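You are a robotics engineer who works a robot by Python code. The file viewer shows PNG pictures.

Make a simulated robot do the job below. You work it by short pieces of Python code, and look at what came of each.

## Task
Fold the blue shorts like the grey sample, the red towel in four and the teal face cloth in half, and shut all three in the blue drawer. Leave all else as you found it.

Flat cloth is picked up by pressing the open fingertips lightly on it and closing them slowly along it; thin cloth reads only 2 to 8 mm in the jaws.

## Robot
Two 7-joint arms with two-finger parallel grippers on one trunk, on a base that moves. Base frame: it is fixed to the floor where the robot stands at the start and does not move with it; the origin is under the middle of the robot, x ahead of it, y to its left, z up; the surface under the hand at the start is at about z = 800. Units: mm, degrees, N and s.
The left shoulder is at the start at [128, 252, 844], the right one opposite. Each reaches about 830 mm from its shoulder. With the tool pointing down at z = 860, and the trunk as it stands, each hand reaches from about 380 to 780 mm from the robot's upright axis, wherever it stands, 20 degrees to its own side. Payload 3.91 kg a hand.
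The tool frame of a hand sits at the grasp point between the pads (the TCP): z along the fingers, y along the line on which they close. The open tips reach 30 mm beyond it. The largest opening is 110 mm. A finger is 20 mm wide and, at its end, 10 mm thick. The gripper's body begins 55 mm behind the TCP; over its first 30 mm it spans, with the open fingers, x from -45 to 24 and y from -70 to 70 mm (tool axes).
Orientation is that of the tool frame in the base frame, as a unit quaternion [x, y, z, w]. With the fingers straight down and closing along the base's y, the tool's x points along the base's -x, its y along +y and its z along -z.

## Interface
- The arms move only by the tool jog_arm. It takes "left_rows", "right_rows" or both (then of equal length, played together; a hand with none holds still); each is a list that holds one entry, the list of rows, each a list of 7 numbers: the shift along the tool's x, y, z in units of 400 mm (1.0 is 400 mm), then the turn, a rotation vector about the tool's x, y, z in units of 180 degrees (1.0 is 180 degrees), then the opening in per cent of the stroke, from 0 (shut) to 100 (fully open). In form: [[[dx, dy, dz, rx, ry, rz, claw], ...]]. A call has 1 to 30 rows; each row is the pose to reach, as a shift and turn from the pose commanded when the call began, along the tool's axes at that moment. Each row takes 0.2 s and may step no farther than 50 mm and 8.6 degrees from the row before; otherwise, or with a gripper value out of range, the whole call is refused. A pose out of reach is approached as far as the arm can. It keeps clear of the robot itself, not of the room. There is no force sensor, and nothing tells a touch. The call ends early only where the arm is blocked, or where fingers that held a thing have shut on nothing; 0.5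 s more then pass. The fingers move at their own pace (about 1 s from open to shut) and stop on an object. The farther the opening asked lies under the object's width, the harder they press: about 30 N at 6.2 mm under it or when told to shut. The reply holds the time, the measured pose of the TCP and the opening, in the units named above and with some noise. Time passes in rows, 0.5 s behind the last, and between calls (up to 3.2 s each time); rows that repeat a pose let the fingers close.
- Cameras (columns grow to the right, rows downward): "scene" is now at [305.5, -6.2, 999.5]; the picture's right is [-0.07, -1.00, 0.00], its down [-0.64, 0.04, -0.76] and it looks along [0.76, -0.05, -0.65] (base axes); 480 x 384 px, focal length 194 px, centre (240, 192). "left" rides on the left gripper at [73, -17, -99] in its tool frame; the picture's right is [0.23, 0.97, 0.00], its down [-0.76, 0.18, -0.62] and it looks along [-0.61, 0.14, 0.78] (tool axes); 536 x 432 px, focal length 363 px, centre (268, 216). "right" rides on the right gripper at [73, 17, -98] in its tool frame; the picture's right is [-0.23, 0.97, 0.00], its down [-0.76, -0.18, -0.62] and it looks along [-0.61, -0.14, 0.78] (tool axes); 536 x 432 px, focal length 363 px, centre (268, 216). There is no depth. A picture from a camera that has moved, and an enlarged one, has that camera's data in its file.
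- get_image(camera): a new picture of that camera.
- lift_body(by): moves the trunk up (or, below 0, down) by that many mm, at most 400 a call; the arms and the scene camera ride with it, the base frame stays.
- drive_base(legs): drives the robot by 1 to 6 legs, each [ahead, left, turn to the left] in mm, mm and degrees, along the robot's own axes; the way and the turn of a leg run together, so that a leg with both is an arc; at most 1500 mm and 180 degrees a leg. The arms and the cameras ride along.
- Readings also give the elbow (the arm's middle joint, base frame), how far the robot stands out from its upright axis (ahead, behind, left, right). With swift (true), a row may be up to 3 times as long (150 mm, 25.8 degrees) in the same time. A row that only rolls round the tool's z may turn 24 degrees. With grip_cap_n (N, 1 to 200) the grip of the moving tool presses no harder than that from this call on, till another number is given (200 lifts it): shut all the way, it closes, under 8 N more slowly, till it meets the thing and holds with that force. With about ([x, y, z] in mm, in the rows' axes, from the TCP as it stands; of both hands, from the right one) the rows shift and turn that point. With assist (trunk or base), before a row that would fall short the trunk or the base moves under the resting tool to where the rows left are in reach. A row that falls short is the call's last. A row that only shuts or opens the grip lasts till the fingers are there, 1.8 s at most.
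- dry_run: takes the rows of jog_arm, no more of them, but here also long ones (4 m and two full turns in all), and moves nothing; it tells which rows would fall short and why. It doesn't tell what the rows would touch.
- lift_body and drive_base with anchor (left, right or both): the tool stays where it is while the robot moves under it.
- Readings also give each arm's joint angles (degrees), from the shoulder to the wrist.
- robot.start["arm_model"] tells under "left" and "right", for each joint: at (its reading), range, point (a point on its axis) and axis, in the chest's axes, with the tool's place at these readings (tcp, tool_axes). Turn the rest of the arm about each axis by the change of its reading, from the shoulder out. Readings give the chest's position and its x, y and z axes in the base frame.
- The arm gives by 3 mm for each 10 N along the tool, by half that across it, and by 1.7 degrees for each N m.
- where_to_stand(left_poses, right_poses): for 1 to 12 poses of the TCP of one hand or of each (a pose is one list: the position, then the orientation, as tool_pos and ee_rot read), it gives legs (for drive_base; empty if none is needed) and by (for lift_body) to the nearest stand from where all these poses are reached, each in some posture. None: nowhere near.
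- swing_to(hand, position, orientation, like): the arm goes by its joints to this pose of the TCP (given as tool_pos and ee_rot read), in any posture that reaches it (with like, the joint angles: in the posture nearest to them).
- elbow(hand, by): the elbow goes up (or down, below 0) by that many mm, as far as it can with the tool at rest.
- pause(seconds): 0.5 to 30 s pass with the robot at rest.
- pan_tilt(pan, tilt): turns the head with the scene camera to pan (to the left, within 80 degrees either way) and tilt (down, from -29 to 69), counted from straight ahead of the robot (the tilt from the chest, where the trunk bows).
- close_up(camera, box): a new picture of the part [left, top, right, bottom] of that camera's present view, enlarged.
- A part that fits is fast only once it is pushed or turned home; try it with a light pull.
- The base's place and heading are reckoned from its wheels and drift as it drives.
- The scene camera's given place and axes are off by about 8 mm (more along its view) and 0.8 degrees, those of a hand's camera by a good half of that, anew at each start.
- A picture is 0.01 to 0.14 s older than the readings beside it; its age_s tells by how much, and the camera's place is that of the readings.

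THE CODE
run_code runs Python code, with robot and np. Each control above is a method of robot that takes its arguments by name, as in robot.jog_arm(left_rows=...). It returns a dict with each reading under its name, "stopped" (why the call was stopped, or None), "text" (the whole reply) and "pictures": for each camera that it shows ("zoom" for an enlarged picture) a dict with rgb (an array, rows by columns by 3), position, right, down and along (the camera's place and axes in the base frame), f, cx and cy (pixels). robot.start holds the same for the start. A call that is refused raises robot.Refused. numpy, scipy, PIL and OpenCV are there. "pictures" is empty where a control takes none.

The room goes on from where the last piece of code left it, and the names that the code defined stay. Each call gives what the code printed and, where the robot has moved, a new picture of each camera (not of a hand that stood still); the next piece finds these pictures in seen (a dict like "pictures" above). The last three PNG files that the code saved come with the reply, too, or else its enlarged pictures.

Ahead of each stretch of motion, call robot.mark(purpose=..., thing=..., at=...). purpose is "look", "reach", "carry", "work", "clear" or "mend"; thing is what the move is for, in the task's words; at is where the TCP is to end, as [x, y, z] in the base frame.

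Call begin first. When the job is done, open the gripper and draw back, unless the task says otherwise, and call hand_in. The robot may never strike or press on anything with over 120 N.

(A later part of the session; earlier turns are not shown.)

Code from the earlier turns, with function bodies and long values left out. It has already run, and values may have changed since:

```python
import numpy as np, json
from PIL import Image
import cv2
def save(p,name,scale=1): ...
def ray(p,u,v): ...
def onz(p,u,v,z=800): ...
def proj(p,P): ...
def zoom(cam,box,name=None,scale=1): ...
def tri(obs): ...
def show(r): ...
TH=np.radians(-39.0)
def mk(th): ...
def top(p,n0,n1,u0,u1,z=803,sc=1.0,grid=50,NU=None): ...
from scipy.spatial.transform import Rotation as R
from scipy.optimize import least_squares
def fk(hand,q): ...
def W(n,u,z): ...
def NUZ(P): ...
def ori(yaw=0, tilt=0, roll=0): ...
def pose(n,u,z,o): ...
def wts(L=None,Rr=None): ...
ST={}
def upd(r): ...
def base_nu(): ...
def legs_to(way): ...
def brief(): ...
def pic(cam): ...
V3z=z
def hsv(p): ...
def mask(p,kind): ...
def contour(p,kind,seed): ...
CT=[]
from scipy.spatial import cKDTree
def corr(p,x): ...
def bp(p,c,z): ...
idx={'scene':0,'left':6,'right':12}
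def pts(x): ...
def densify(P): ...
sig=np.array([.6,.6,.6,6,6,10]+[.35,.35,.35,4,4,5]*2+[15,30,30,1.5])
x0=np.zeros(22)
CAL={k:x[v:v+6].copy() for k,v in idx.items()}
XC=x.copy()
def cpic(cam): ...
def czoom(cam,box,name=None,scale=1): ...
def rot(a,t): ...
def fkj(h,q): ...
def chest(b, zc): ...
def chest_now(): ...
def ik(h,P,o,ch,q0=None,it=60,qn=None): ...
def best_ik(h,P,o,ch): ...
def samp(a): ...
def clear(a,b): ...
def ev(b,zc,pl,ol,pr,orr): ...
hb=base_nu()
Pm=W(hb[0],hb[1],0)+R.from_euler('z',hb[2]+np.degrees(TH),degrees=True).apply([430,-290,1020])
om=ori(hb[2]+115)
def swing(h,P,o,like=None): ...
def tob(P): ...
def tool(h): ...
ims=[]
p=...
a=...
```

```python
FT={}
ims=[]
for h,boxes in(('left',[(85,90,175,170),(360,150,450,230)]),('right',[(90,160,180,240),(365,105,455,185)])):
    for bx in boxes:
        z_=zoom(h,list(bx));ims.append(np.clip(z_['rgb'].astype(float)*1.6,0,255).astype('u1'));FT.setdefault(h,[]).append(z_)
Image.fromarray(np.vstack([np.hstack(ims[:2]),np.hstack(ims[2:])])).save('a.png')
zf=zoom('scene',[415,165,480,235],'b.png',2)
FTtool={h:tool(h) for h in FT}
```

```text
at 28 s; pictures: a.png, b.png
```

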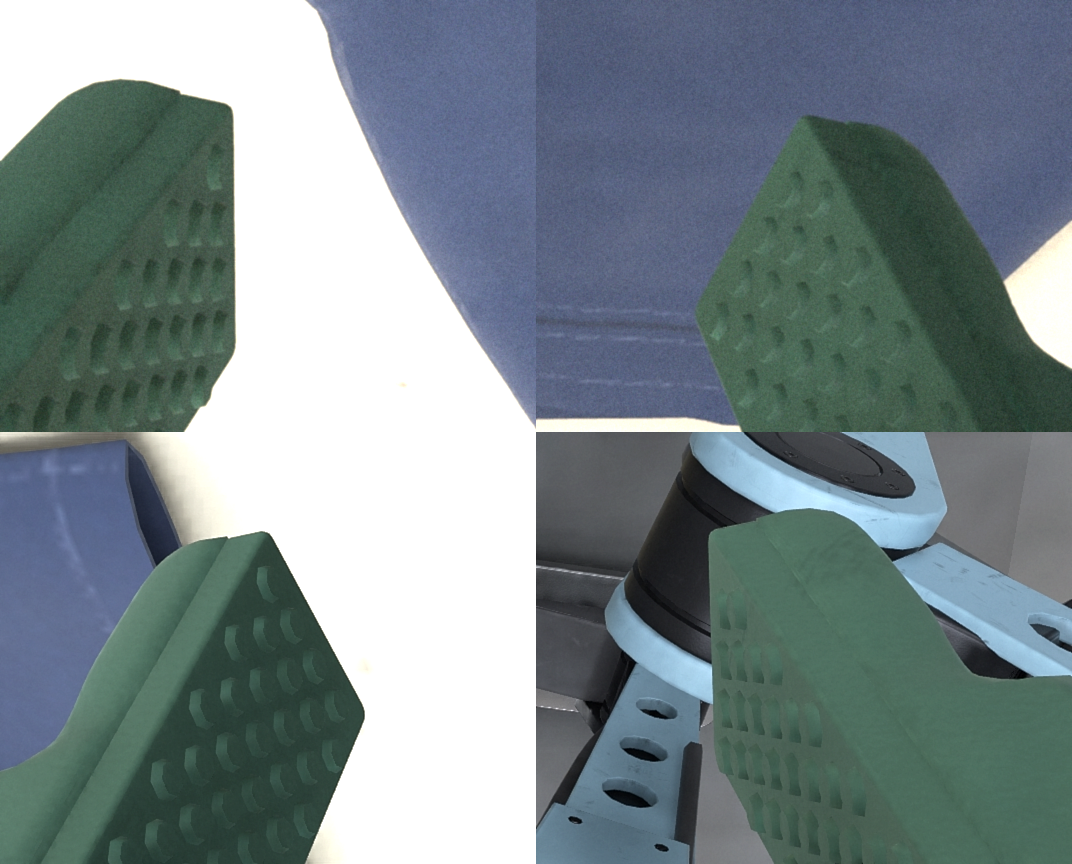

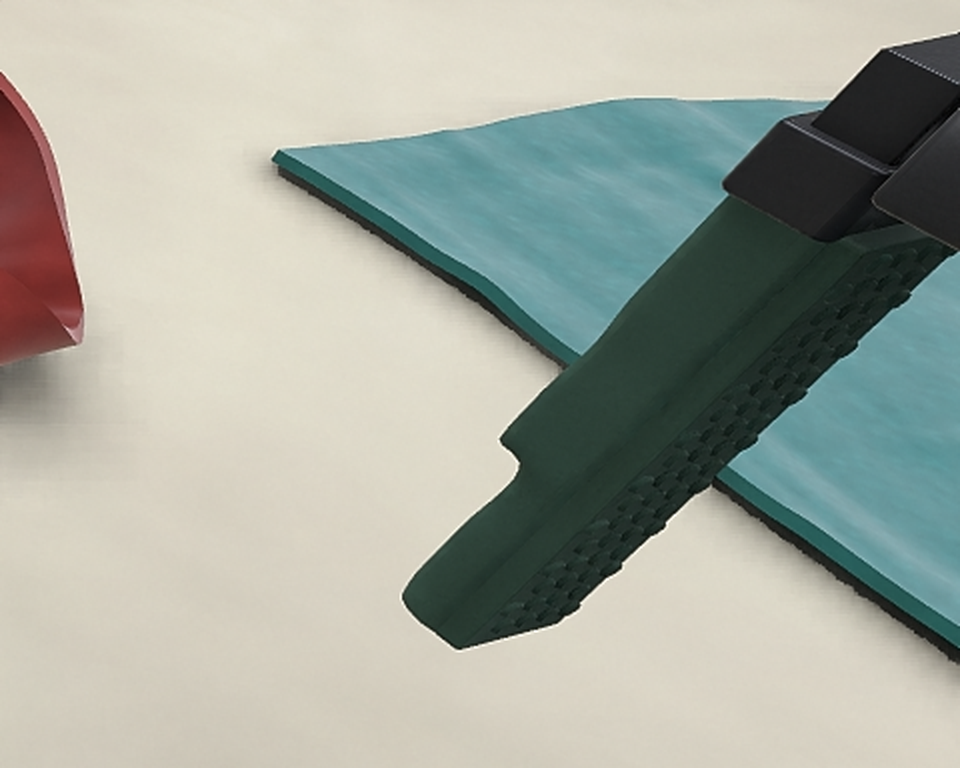

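```python
FO=[('left',FT['left'][0],'left',(10,-54.9,30),(233,105)),('left',FT['left'][0],'left',(-10,-54.9,30),(235,353)),('left',FT['left'][1],'left',(10,54.9,30),(268,113)),('left',FT['left'][1],'left',(-10,54.9,30),(159,313)),
('right',FT['right'][0],'right',(10,-54.9,30),(267,97)),('right',FT['right'][0],'right',(-10,-54.9,30),(366,283)),('right',FT['right'][1],'right',(10,54.9,30),(172,100)),('right',FT['right'][1],'right',(-10,54.9,30),(181,338)),
('scene',zf,'right',(10,-54.9,30),(557/2,623/2)),('scene',zf,'right',(-10,-54.9,30),(459/2,650/2))]
FO=[(cam,p,FTtool[h][0]+FTtool[h][1].apply(l),np.array(px)) for cam,p,h,l,px in FO]
for cam,p in (('left',pic('left')),('right',pic('right')),('scene',zoom('scene',[55,100,335,324]))):
    c=contour(p,'blue',np.array([830,1300]));print(cam,None if c is None else len(c))
    if c is not None and len(c)>10: CT.append((cam,1,p,'blue',c))
def fres(x):
    o=[]
    for cam,p,P,px in FO:
        q=corr(p,x[idx[cam]:idx[cam]+6]);d=(P-q['position'])@q['along']
        o.append((proj(q,P)-px)*d/q['f']/(3 if cam=='scene' else .5))
    return np.concatenate(o)
x=XC.copy()
for gate in [10,8,6,6,5]:
    Ps=pts(x);M=[]
    for i,(cam,stn,p,kind,c) in enumerate(CT):
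        for j in ([12] if kind=='blue' else [9,15]):
            if i==j or i<4 and CT[i][0]=='scene' and (kind=='blue' or i==2): continue
            o,t=densify(Ps[j]);d,k=cKDTree(Ps[j][o]).query(Ps[i]);ok=d<gate
            M.append((i,np.nonzero(ok)[0],j,o[k[ok]],np.c_[-t[k[ok],1],t[k[ok],0]]))
    def f(x):
        Ps=pts(x)
        return np.concatenate([((Ps[i][a]-Ps[j][b])*nv).sum(1)/12 for i,a,j,b,nv in M]+[(x-x0)/sig,fres(x)])
    sol=least_squares(f,x,x_scale=sig);x=sol.x
np.set_printoptions(suppress=True,linewidth=160)
print(x.round(2));Ps=pts(x);print(fres(x).round(1))
print([(i,len(a),round(float(np.std(((Ps[i][a]-Ps[j][b])*nv).sum(1))),1)) for i,a,j,b,nv in M if len(a)])
print(np.sqrt(np.diag(np.linalg.inv(sol.jac.T@sol.jac))).round(2))
CAL={k:x[v:v+6].copy() for k,v in idx.items()};XC=x.copy()
a=top(corr(V3z,CAL['scene']),450,1150,850,1750,z=x[18]+2,sc=1.3);b=top(cpic('right'),450,1150,850,1750,z=x[18]+2,sc=1.3);c=top(cpic('left'),450,1150,850,1750,z=x[18]+2,sc=1.3)
Image.fromarray((a*.5+b*.25+c*.25).astype('u1')).save('a.png')
```

```text
left 224
right 0
scene 251
[ -0.79   0.4    0.06   3.72   3.46   4.38   0.2   -0.46  -0.61   2.65  -0.22   3.33   0.74   0.37   0.06   1.11  -1.15  -9.39 805.1   -0.43  -4.06  -0.29]
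[ 0.3 -0.9  0.5  0.5  0.2 -0.4 -0.6  0.9 -0.2 -0.   0.5  1.   0.2  0.  -0.4 -0.8  0.6  0.6  0.3  0.7]
[(0, 72, 1.6), (0, 52, 1.7), (3, 25, 0.6), (3, 4, 0.1), (4, 77, 1.4), (4, 60, 1.5), (5, 69, 2.0), (6, 146, 2.2), (7, 79, 1.1), (7, 54, 1.2), (8, 15, 1.4), (9, 100, 0.8), (10, 64, 1.5), (10, 43, 1.6), (11, 11, 2.6), (13, 109, 1.1), (13, 62, 0.7), (14, 179, 1.6), (15, 167, 0.7), (16, 67, 1.5), (17, 172, 1.7), (18, 204, 1.6)]
[0.08 0.12 0.1  1.65 1.51 1.27 0.13 0.17 0.14 0.54 0.43 0.62 0.13 0.13 0.13 0.47 0.48 0.67 1.38 3.85 2.42 0.13]
at 28 s; pictures: a.png
```

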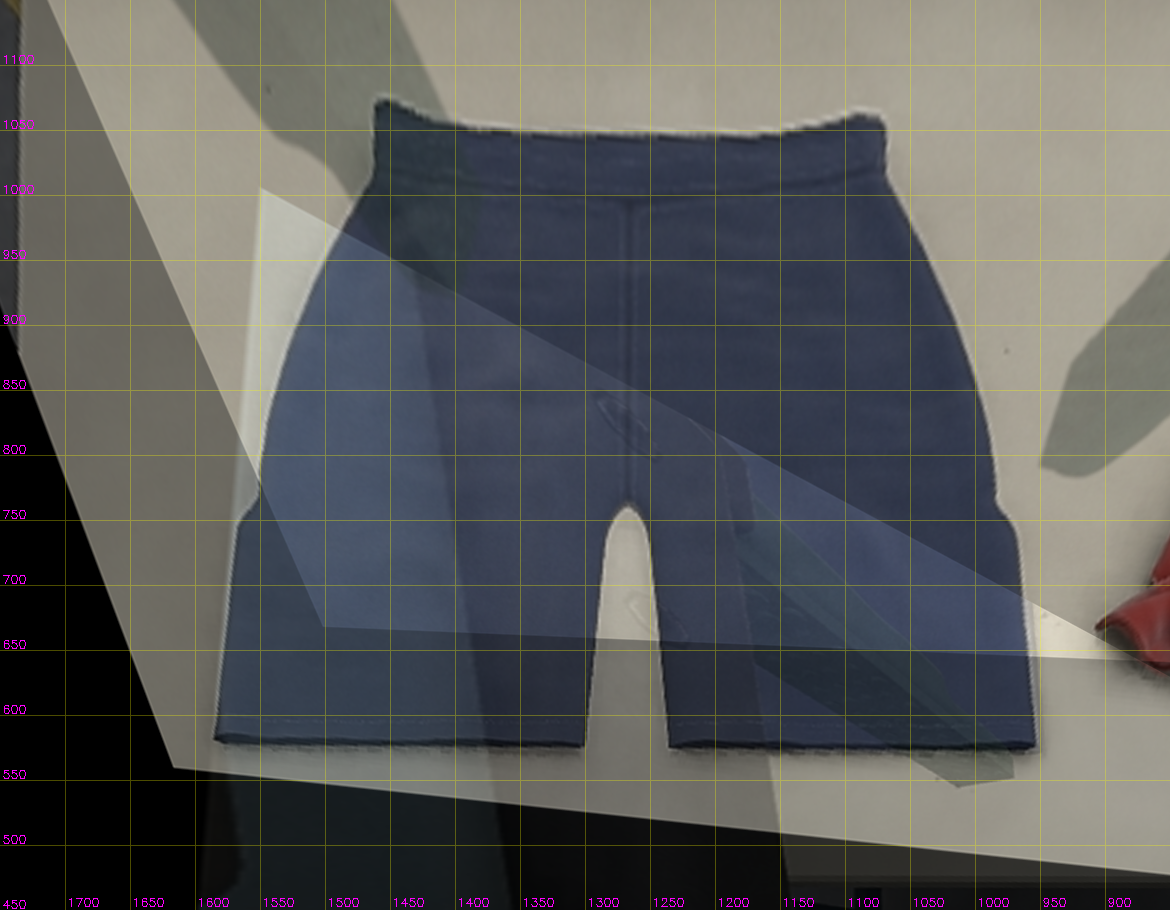

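```python
from scipy.spatial.transform import Slerp
CMD={};OP={'left':110.,'right':110.}
def sync(hs=('left','right')):
    for h in hs: CMD[h]=tool(h)
def cur(h): return NUZ(CMD[h][0])
def drive(way,**kw):
    lg=legs_to(way);r=upd(robot.drive_base(legs=lg,**kw));sync();return r
def mark(purpose,thing,at): robot.mark(purpose=purpose,thing=thing,at=[float(round(v,1)) for v in W(*at)])
def plan(segs,v=45,w=8):
    # segs: list of dict(left=(nuz,ori,open_mm), right=..., n=rows); None keeps the value
    hs=[h for h in('left','right') if any(h in s_ for s_ in segs)]
    st={h:(CMD[h][0].copy(),CMD[h][1],OP[h]) for h in hs};tr={h:[] for h in hs}
    for s_ in segs:
        tg={};n=s_.get('n',1)
        for h in hs:
            p,o,g=s_.get(h,(None,None,None))
            tg[h]=(st[h][0] if p is None else W(*p),st[h][1] if o is None else o,st[h][2] if g is None else g)
            n=max(n,int(np.ceil(np.linalg.norm(tg[h][0]-st[h][0])/s_.get('v',v)-1e-6)),int(np.ceil(np.degrees((st[h][1].inv()*tg[h][1]).magnitude())/w-1e-6)))
        for h in hs:
            rv=(st[h][1].inv()*tg[h][1]).as_rotvec()
            for k in range(1,n+1):
                t=k/n;tr[h].append((st[h][0]+(tg[h][0]-st[h][0])*t,st[h][1]*R.from_rotvec(rv*t),tg[h][2] if s_.get('snap') else st[h][2]+(tg[h][2]-st[h][2])*t))
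        st=tg
    return tr
def torows(h,seq):
    P0,o0=CMD[h]
    return [[[float(v) for v in np.r_[o0.inv().apply(p-P0)/400,(o0.inv()*o).as_rotvec()/np.pi,np.clip(g/1.1,0,100)]] for p,o,g in seq]]
def dry(segs,**k):
    tr=plan(segs,**k);n=len(next(iter(tr.values())));ii=np.unique(np.linspace(0,n-1,min(n,30)).round().astype(int))
    r=robot.dry_run(**{h+'_rows':torows(h,[tr[h][i] for i in ii]) for h in tr});print('DRY',n,r['text']);return r
def go(segs,v=45,w=8,quiet=False,**kw):
    tr=plan(segs,v,w);n=len(next(iter(tr.values())));parts=int(np.ceil(n/30));per=int(np.ceil(n/parts))
    for i in range(0,n,per):
        r=upd(robot.jog_arm(**{h+'_rows':torows(h,tr[h][i:i+per]) for h in tr},**kw))
        for h in tr:
            p,o,g=tr[h][i:i+per][-1];CMD[h]=(p,o);OP[h]=g
        extra=[l for l in r['text'].split('\n') if l.split(':')[0] not in r or l.startswith('stopped')]
        if extra: print('  >',extra)
        if r.get('stopped') or any('short' in l for l in extra):
            sync(list(tr));break
    if not quiet:
        for h in tr: print(h,NUZ(ST[h+'_tool_pos']).round(1),'dev',(NUZ(ST[h+'_tool_pos'])-cur(h)).round(1),'ang',round(np.degrees((CMD[h][1].inv()*tool(h)[1]).magnitude()),1),'open',ST[h+'_opening'],'q',np.round(ST[h+'_joint angles']))
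    return r
mark("reach","blue shorts",(620,985,900))
r=drive([(285,1055,14)]);brief()
r=upd(robot.pan_tilt(pan=0,tilt=52));sync()
segs=[dict(left=((620,987,900),ori(0,0),44),right=((960,930,980),ori(0,20),44))]
d=dry(segs);print({k:v for k,v in d.items() if k!='text'})
a,c=ev(base_nu(),1071,(620,987,835),ori(0,0),(960,930,980),ori(0,20));print(clear(a,c))
```

```text
t 30.8 base [ 278.7 1057.    14.1] out [590.0, 310.0, 340.0, 600.0] chest [ 337. 1072. 1072.] bow 32.3 travel [-324.0, 191.0]
  left [ 790.  1271.4 1224.7] open 109.8 q [158.7, 8.6, -86.9, 52.2, 111.4, -115.0, 49.1] elb [ 548. 1405. 1260.]
  right [ 764.9  882.4 1020.5] open 109.8 q [139.7, 60.6, -83.3, 117.3, 108.3, -105.0, -55.2] elb [ 656.  607. 1121.]
DRY 17 every row is in reach
{'stopped': None, 'every row is in reach': '', 'pictures': {}}
234.7715529719237
at 32 s; pictures: scene, right, left
```

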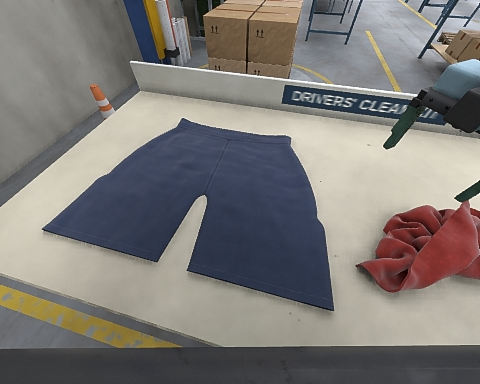

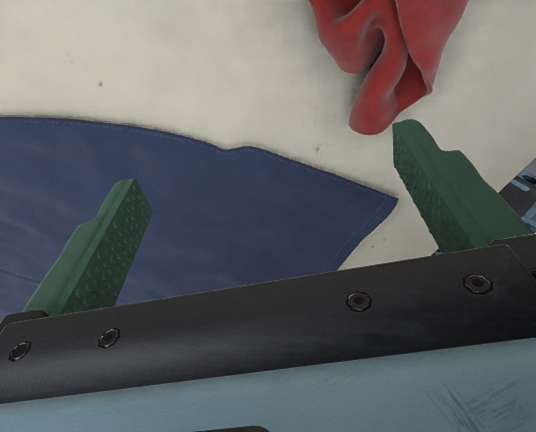

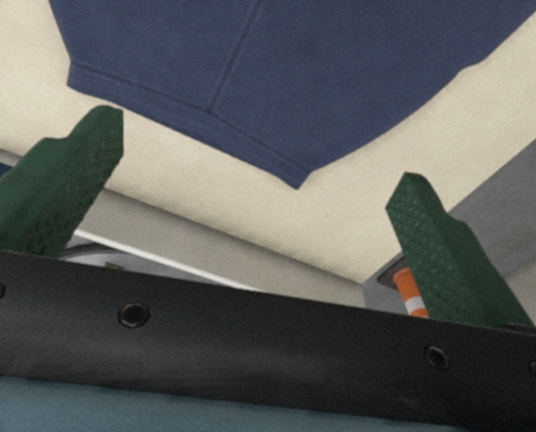

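```python
ZT=800.
def tops(box,z=806,sc=1.3,cams=('scene',),name='a.png',grid=50):
    Image.fromarray(np.hstack([top(cpic(c),*box,z=z,sc=sc,grid=grid) for c in cams])).save(name)
tops((450,1150,850,1750),name='a.png')
r=go(segs)
tops((520,800,880,1120),cams=('scene','left'),sc=2.5,name='b.png',grid=20)
```

```text
left [619.7 986.6 899.7] dev [-0.3 -0.4 -0.3] ang 0.2 open 44.1 q [127. -13. -88.  98.  94. -90.  97.]
right [959.4 930.5 979.8] dev [-0.6  0.5 -0.2] ang 0.2 open 44.1 q [135.  45. -92.  89.  82. -87.  58.]
at 37 s; pictures: scene, right, left, a.png, b.png
```

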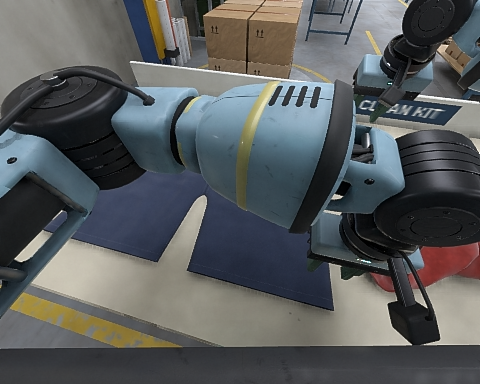

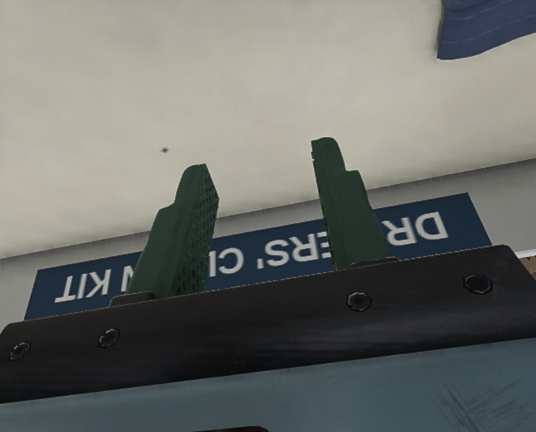

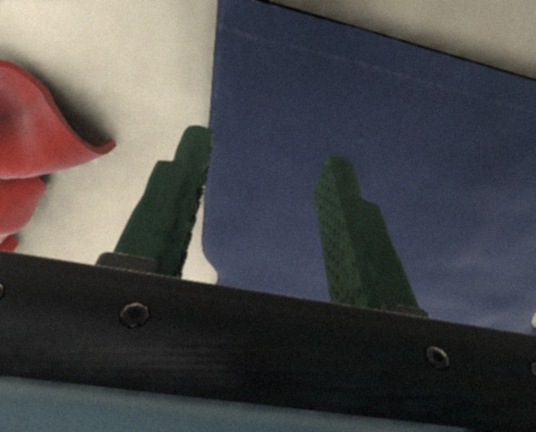

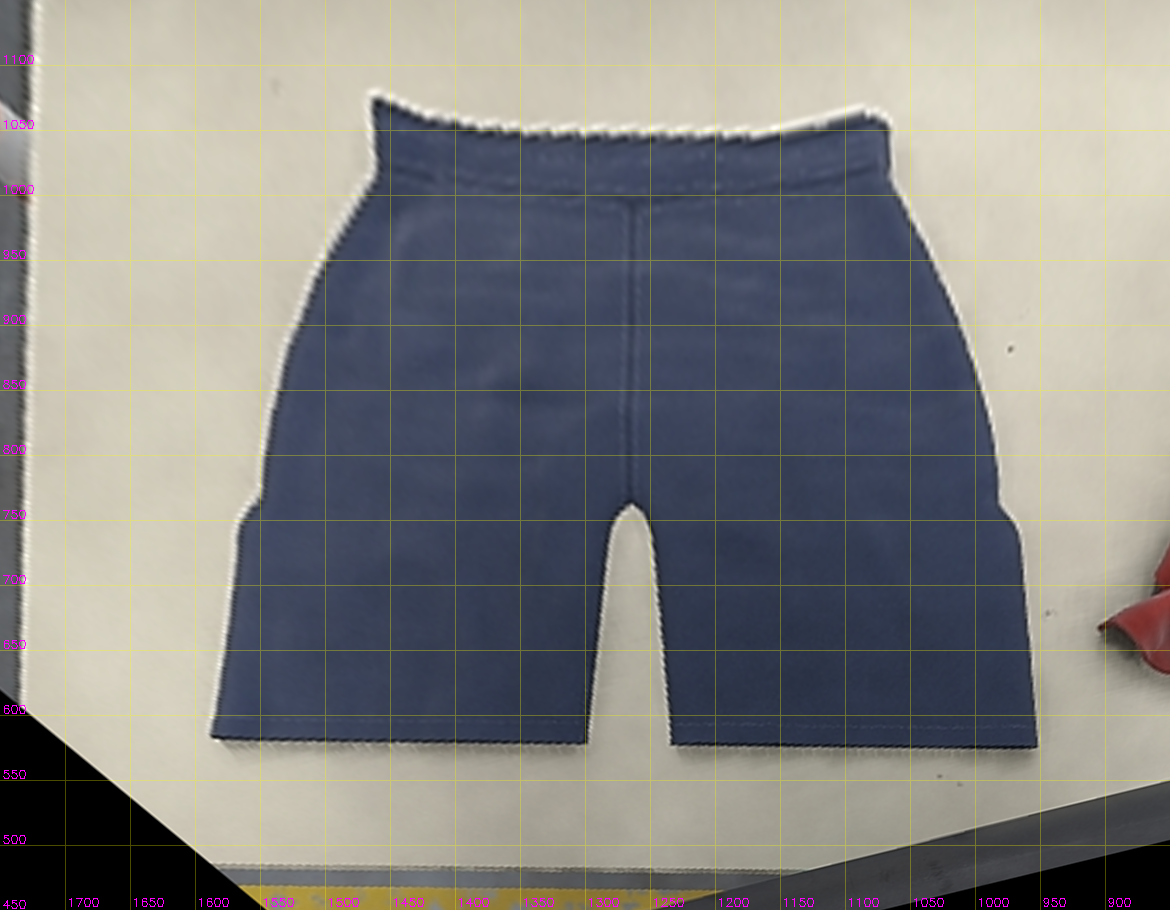

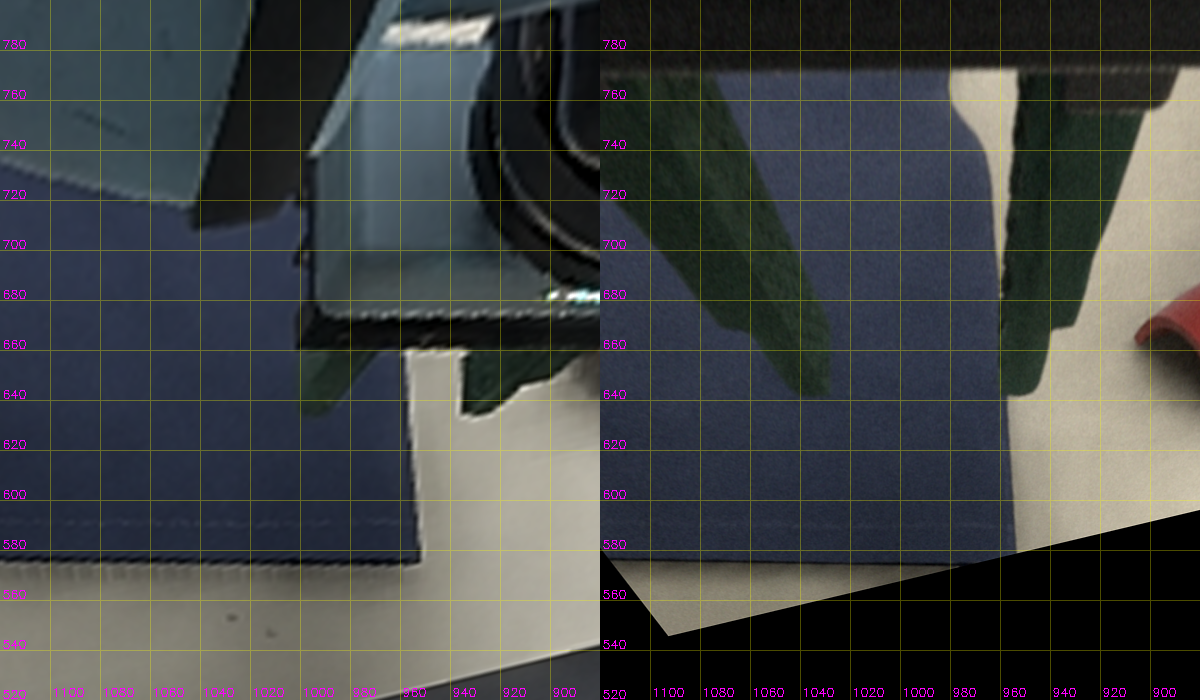

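```python
mark("reach","blue shorts, right hem corner",(615,987,831))
r=go([dict(left=((615,987,845),None,None),v=30),dict(left=((615,987,831),None,None),n=2)])
```

```text
left [614.7 986.3 832. ] dev [-0.3 -0.7  1. ] ang 0.3 open 44.1 q [120. -13. -95.  98.  87. -85.  98.]
at 38 s; pictures: scene, left
```

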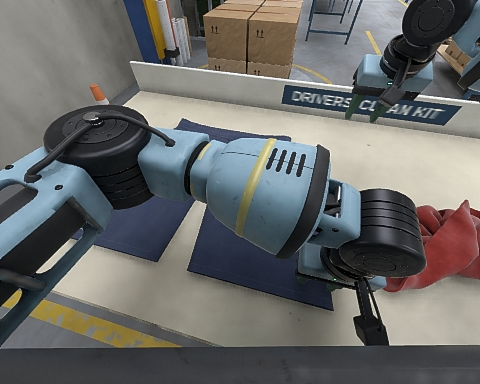

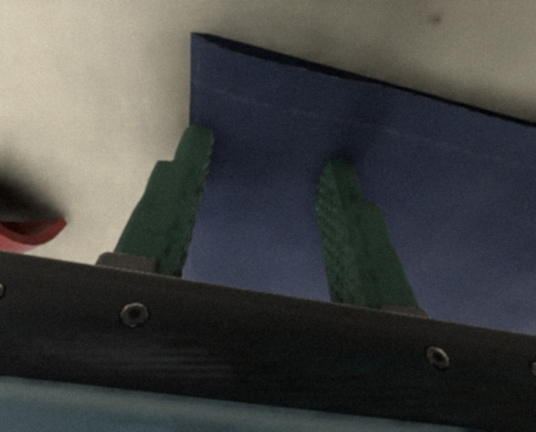

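```python
mark("work","blue shorts, pinch the right hem corner",(615,1006,850))
r=go([dict(left=((615,987,829.5),None,None)),dict(left=((615,1006,829.5),None,0),n=8),dict(left=(None,None,0),n=2)])
```

```text
left [ 615.  1004.6  831.6] dev [ 0.  -1.4  2.1] ang 0.5 open 4.2 q [122. -10. -96. 102.  88. -84.  98.]
at 40 s; pictures: scene, left
```

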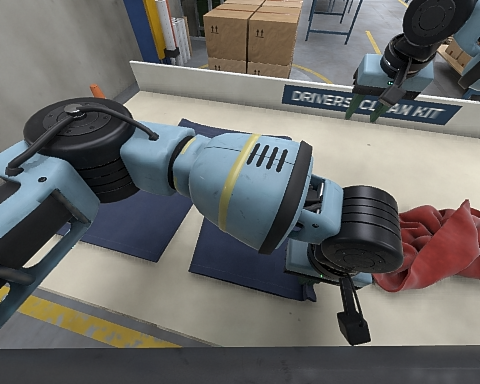

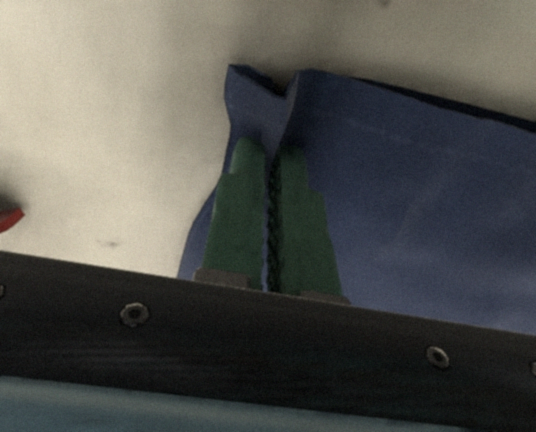

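```python
mark("reach","blue shorts, right waist corner",(1005,1098,875))
segs=[dict(left=((620,1020,870),None,None),right=((975,985,945),ori(0,18),None),n=3),
      dict(left=((628,1060,902),None,None),right=((990,1045,910),ori(0,16),None),n=2),
      dict(left=((636,1115,920),None,None),right=((1005,1098,875),ori(0,15),None),n=2)]
d=dry(segs)
a,c=ev(base_nu(),1071,(636,1115,920),ori(0,0),(1012,1120,832),ori(0,15));print(clear(a,c),c['q'].round(),c['err'])
if 'every row is in reach' in d['text']:
    r=go(segs)
    tops((920,1120,1000,1240),cams=('scene','right'),sc=2.5,name='b.png',grid=20,z=808)
```

```text
DRY 7 every row is in reach
220.11296214464372 [114.   5. -79.  41.  66. -81.  49.] 2.5943157345511665e-13
left [ 636.3 1114.7  920.5] dev [ 0.3 -0.3  0.5] ang 0.2 open 2.3 q [128.   9. -87. 113.  97. -91.  90.]
right [1004.2 1098.7  874.8] dev [-0.8  0.7 -0.2] ang 0.4 open 44.1 q [123.  12. -93.  52.  80. -80.  54.]
at 42 s; pictures: scene, right, left, b.png
```

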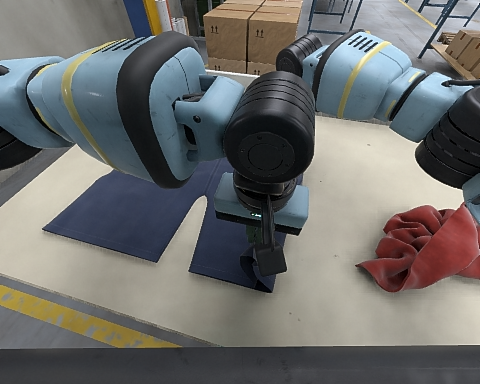

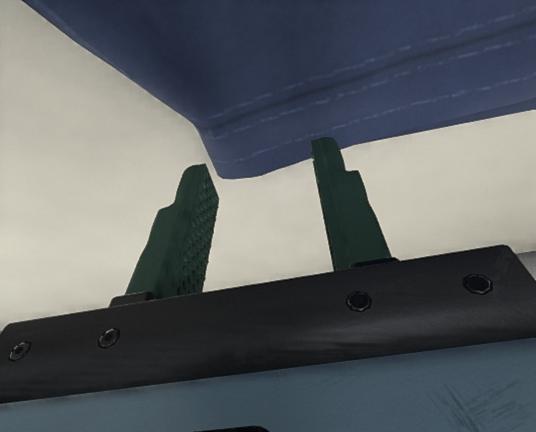

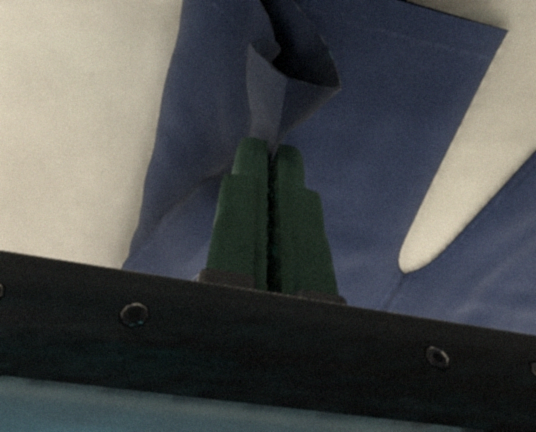

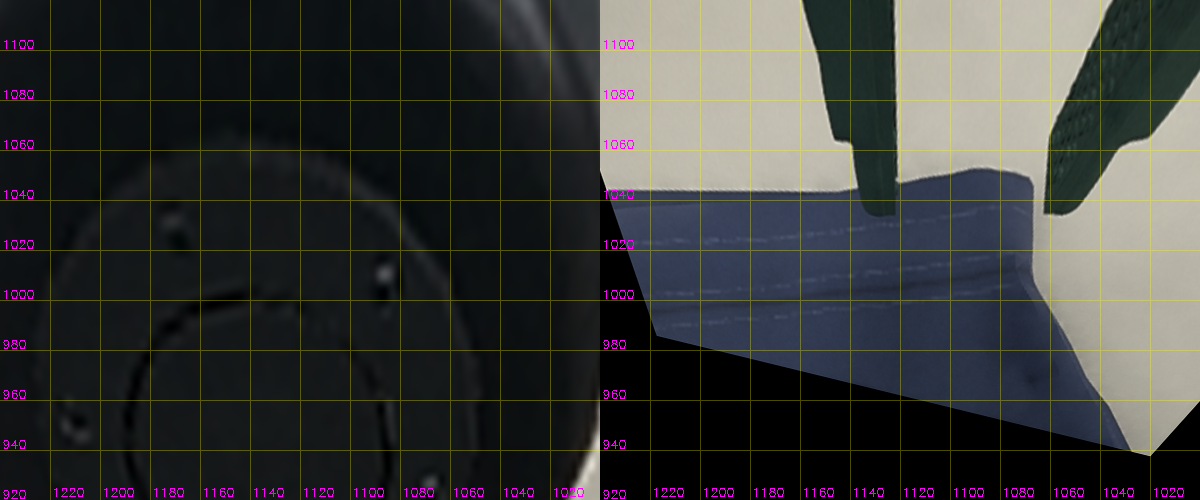

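```python
mark("work","blue shorts, pinch the right waist corner",(1010,1116,831))
r=go([dict(right=((1010,1097,845),None,None),v=30),dict(right=((1010,1097,831),None,None),n=2)])
dz=(NUZ(ST['right_tool_pos'])-cur('right'))[2]
zc=831-np.clip(2.3-dz,0,3)*(1 if dz>.7 else 1.3);print(zc)
r=go([dict(right=((1010,1097,zc),None,None)),dict(right=((1010,1116,zc),None,0),n=8),dict(right=(None,None,0),n=2)])
```

```text
right [1009.2 1097.6  831. ] dev [-0.8  0.6  0. ] ang 0.4 open 44.1 q [120.  11. -96.  49.  80. -75.  54.]
828.01
right [1009.7 1115.5  831.5] dev [-0.3 -0.5  3.5] ang 0.2 open 6.1 q [120.   7. -95.  44.  80. -75.  52.]
at 46 s; pictures: scene, right
```

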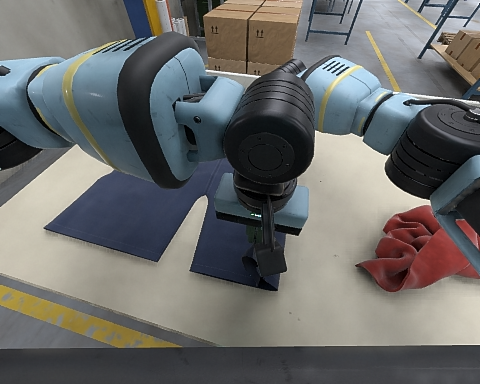

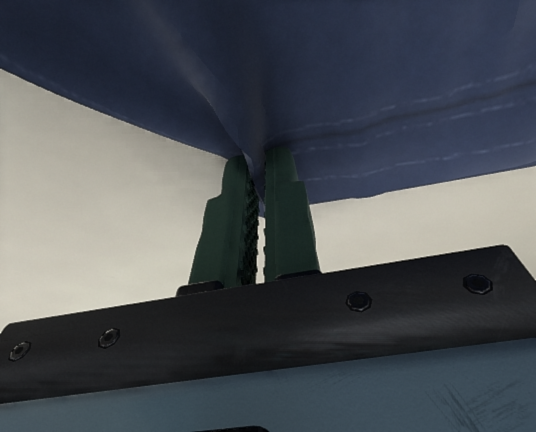

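```python
def tip(n,u,z,o,g=None): return (tuple(NUZ(W(n,u,z)-30*o.apply([0,0,1]))),o,g)
mark("work","blue shorts, fold leg on leg",(1000,1160,935))
segs=[dict(right=tip(1016,1121,830,ori(0,17)),left=tip(634,1128,920,ori(0,0)),n=2),
      dict(right=tip(1014,1138,870,ori(0,21)),left=tip(630,1155,962,ori(0,0)),n=2),
      dict(right=tip(1012,1167,903,ori(0,26)),left=tip(626,1190,998,ori(0,0)),n=2)]
d=dry(segs)
if 'every row is in reach' in d['text']: r=go(segs)
```

```text
DRY 6 every row is in reach
left [ 626.3 1189.7 1027.9] dev [ 0.3 -0.3 -0.1] ang 0.3 open 2.3 q [ 136.   21.  -75.  116.  111. -102.   85.]
right [ 998.  1167.8  929.9] dev [-0.9  0.8 -0.1] ang 0.1 open 4.9 q [129.   4. -95.  51.  75. -78.  63.]
at 47 s; pictures: scene, right, left
```

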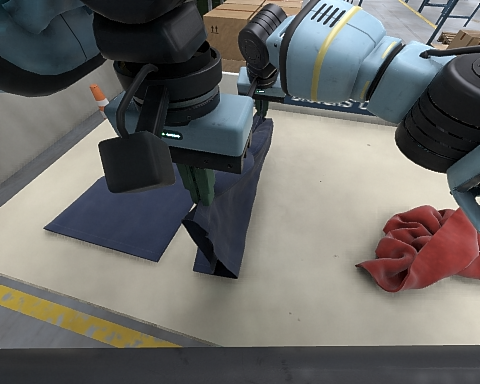

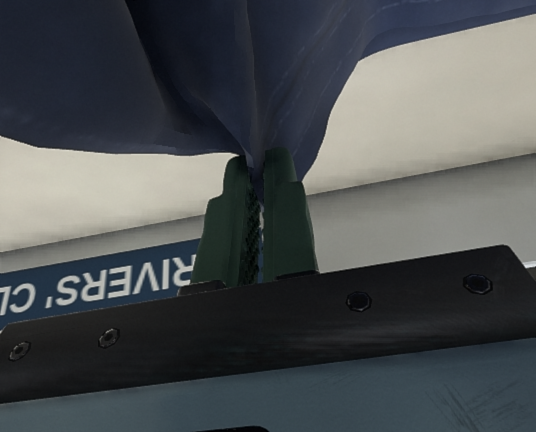

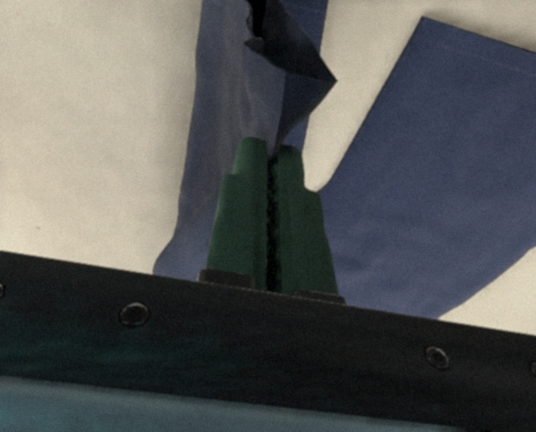

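```python
mark("work","blue shorts, fold leg on leg",(998,1358,930))
b=base_nu()
r=drive([(b[0],b[1]+190,b[2])]);brief()
if not r['stopped']:
    b=base_nu()
    r=drive([(292,b[1]+90,19)],anchor='both');brief();print(r['text'][-150:])
tops((450,1150,1150,1750),name='a.png')
```

```text
t 50.1 base [ 279.2 1246.8   14. ] out [750.0, 310.0, 410.0, 320.0] chest [ 338. 1264. 1072.] bow 32.3 travel [-324.0, 190.0]
  left [ 625.5 1381.8 1027.6] open 2.3 q [136.2, 21.1, -75.1, 116.1, 110.9, -101.5, 84.9] elb [ 571. 1677. 1146.]
  right [ 997.8 1360.3  929.7] open 4.9 q [128.6, 4.4, -95.2, 50.8, 75.0, -77.8, 62.6] elb [ 737. 1109. 1095.]
t 52.7 base [ 291.5 1336.2   19. ] out [700.0, 310.0, 310.0, 470.0] chest [ 349. 1356. 1070.] bow 32.4 travel [-322.0, 192.0]
  left [ 625.6 1378.1 1027.2] open 2.3 q [138.5, 0.9, -75.9, 105.2, 109.6, -98.8, 89.1] elb [ 593. 1680. 1159.]
  right [ 997.  1354.5  929.7] open 4.9 q [130.9, 31.2, -96.3, 81.6, 73.1, -80.2, 71.1] elb [ 774. 1080. 1101.]
ion: [1124.5, 834.6, 1070.5]
chest axes: [[0.7923, -0.2918, -0.5358], [0.3458, 0.9383, 0.0004], [0.5026, -0.1856, 0.8444]]
head pan, tilt: [0.0, 51.9]
at 53 s; pictures: scene, right, left, a.png
```

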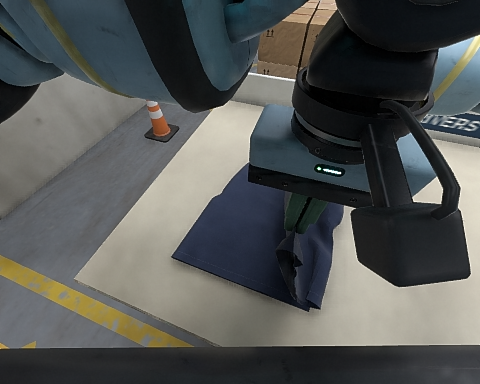

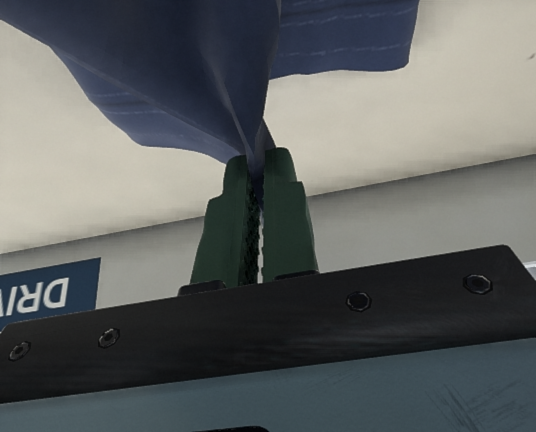

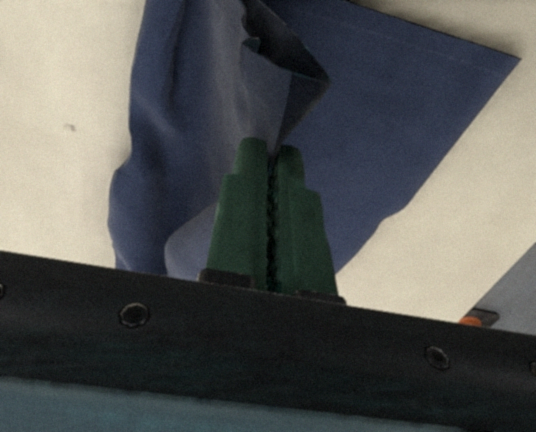

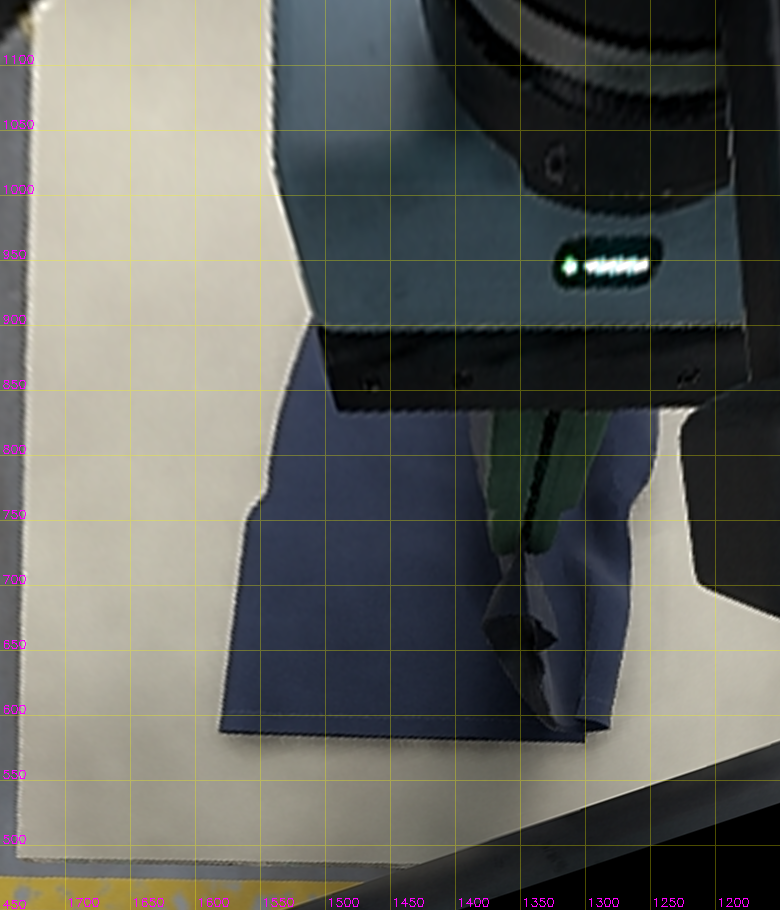

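```python
p=cpic('right');print('waist corner',NUZ(onz(p,409,68,810)).round(),'scene hem',NUZ(onz(cpic('scene'),171,257,806)).round(),'left cam hem',NUZ(onz(cpic('left'),521,58,806)).round())
mark("work","blue shorts, fold leg on leg",(1005,1425,855))
segs=[dict(right=tip(1013,1378,885,ori(0,24,-10)),left=tip(625,1450,962,ori(0,0,-12)),n=3),
      dict(right=tip(1014,1398,855,ori(0,22,-21)),left=tip(624,1502,897,ori(0,0,-25)),n=3),
      dict(right=tip(1015,1410,828,ori(0,20,-30)),left=tip(623,1528,830,ori(0,0,-35)),n=3)]
d=dry(segs)
if 'every row is in reach' in d['text']: r=go(segs)
tops((450,1150,1150,1750),name='a.png',z=812)
```

```text
waist corner [1064. 1449.  810.] scene hem [ 587. 1582.  806.] left cam hem [ 587. 1581.  806.]
DRY 9 every row is in reach
left [ 623.2 1546.3  854.6] dev [0.2 1.1 0. ] ang 0.1 open 2.3 q [100.  48. -73. 125.  97. -69.  53.]
right [1004.9 1425.9  852.8] dev [-1.2  0.9  0.4] ang 0.4 open 4.9 q [ 119.  -13. -106.   14.   70.  -93.   52.]
at 56 s; pictures: scene, right, left, a.png
```

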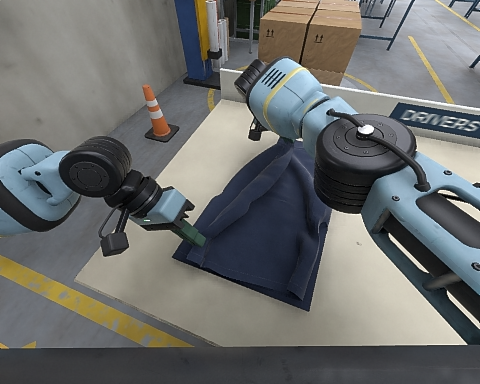

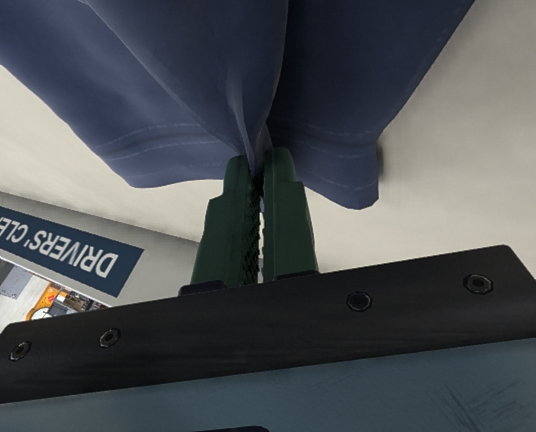

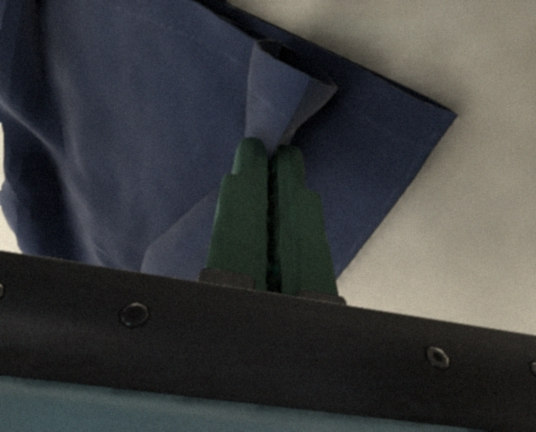

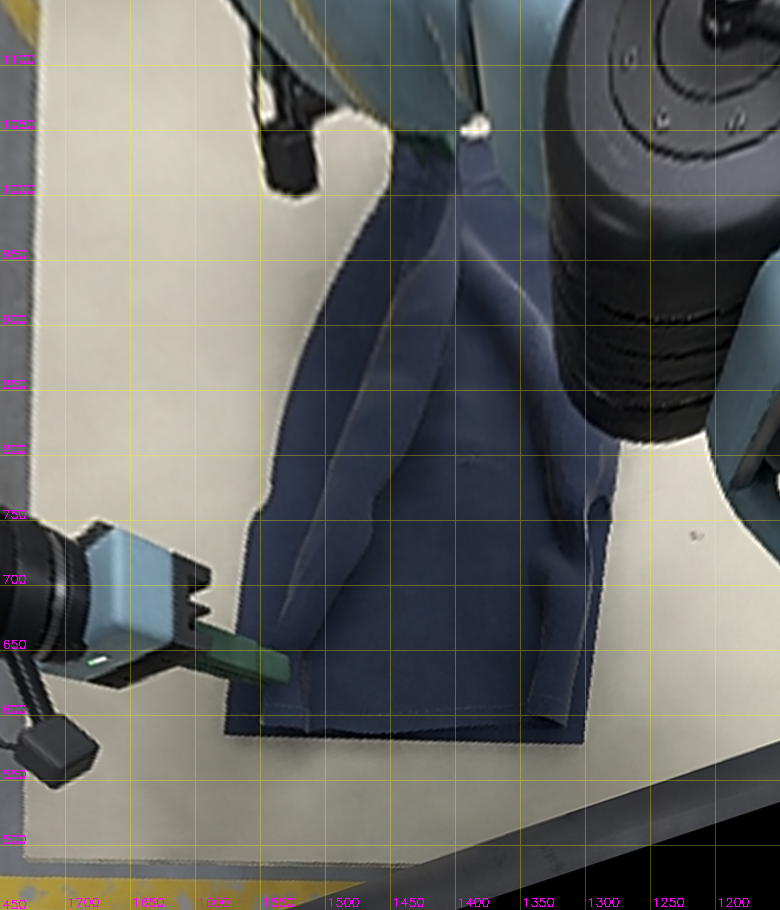

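```python
z=czoom('scene',[160,130,350,320],'a.png',2.2)
z=czoom('scene',[250,220,350,320],'b.png',2)
```

```text
at 56 s; pictures: a.png, b.png
```

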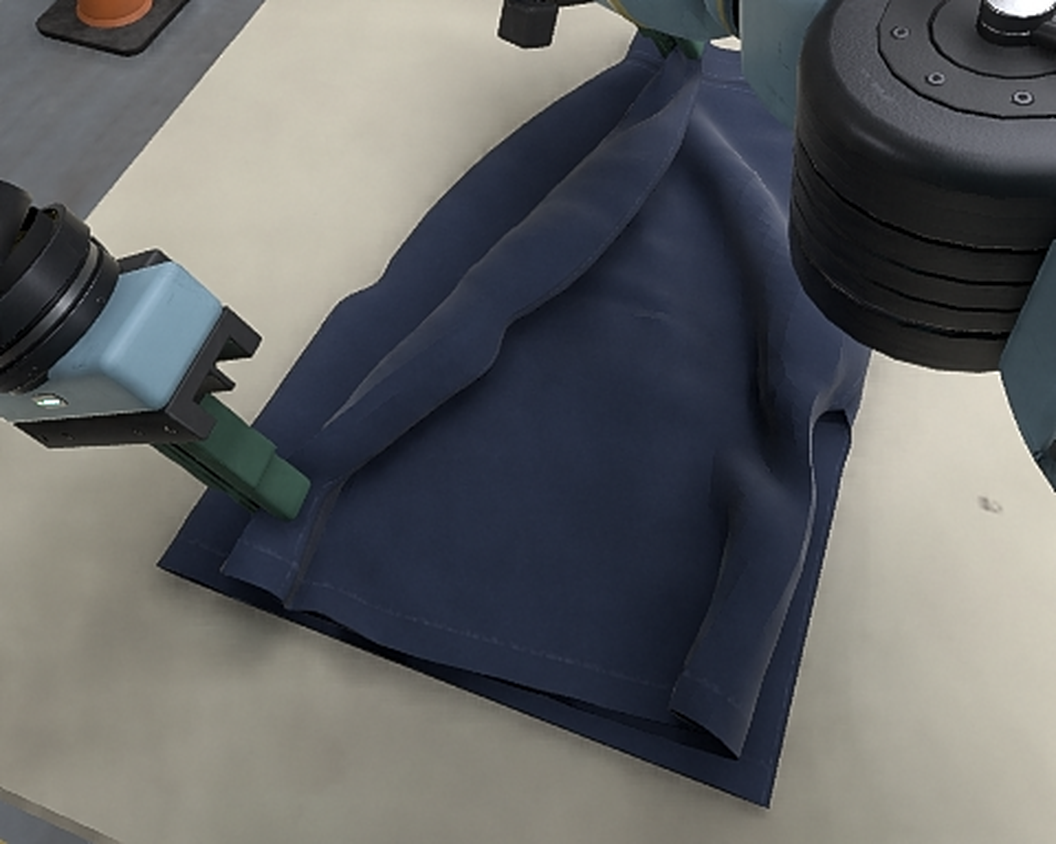

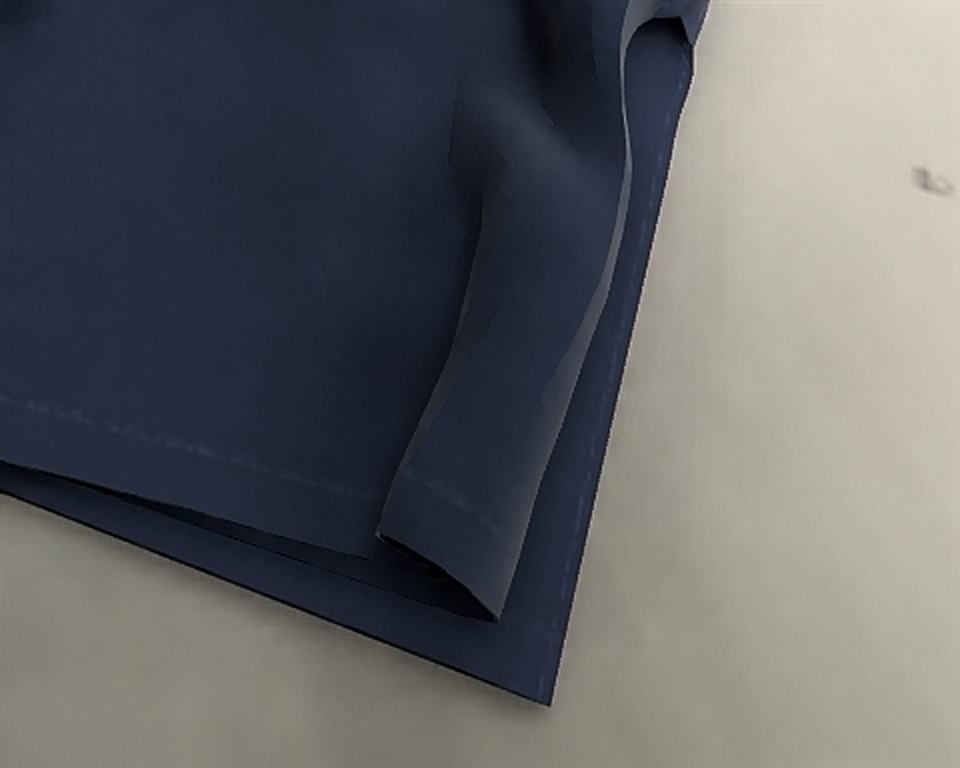

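```python
mark("clear","blue shorts",(625,1600,930))
segs=[dict(right=tip(1015,1413,828,ori(0,20,-30),36),left=tip(623,1532,829,ori(0,0,-35),36),n=3),
      dict(right=tip(1008,1440,832,ori(0,24,-22),40),left=tip(623,1570,834,ori(0,0,-35),40),n=2),
      dict(right=tip(995,1462,850,ori(0,26,-12),44),left=tip(623,1600,850,ori(0,0,-30),44),n=2),
      dict(right=tip(985,1440,930,ori(0,26,0),44),left=tip(640,1625,920,ori(0,0,-20),44),n=2)]
d=dry(segs)
if 'every row is in reach' in d['text']: r=go(segs)
tops((450,1150,1150,1750),name='a.png',z=812)
z=czoom('scene',[160,130,350,320],'b.png',2.2)
```

```text
DRY 9 every row is in reach
left [ 640.  1636.2  948.8] dev [0.  1.  0.6] ang 0.3 open 44.5 q [115.  51. -69. 119. 106. -90.  51.]
right [ 970.9 1440.3  957.6] dev [-1.   0.3  0.6] ang 0.3 open 44.1 q [132.  19. -95.  74.  75. -84.  75.]
at 58 s; pictures: scene, right, left, a.png, b.png
```

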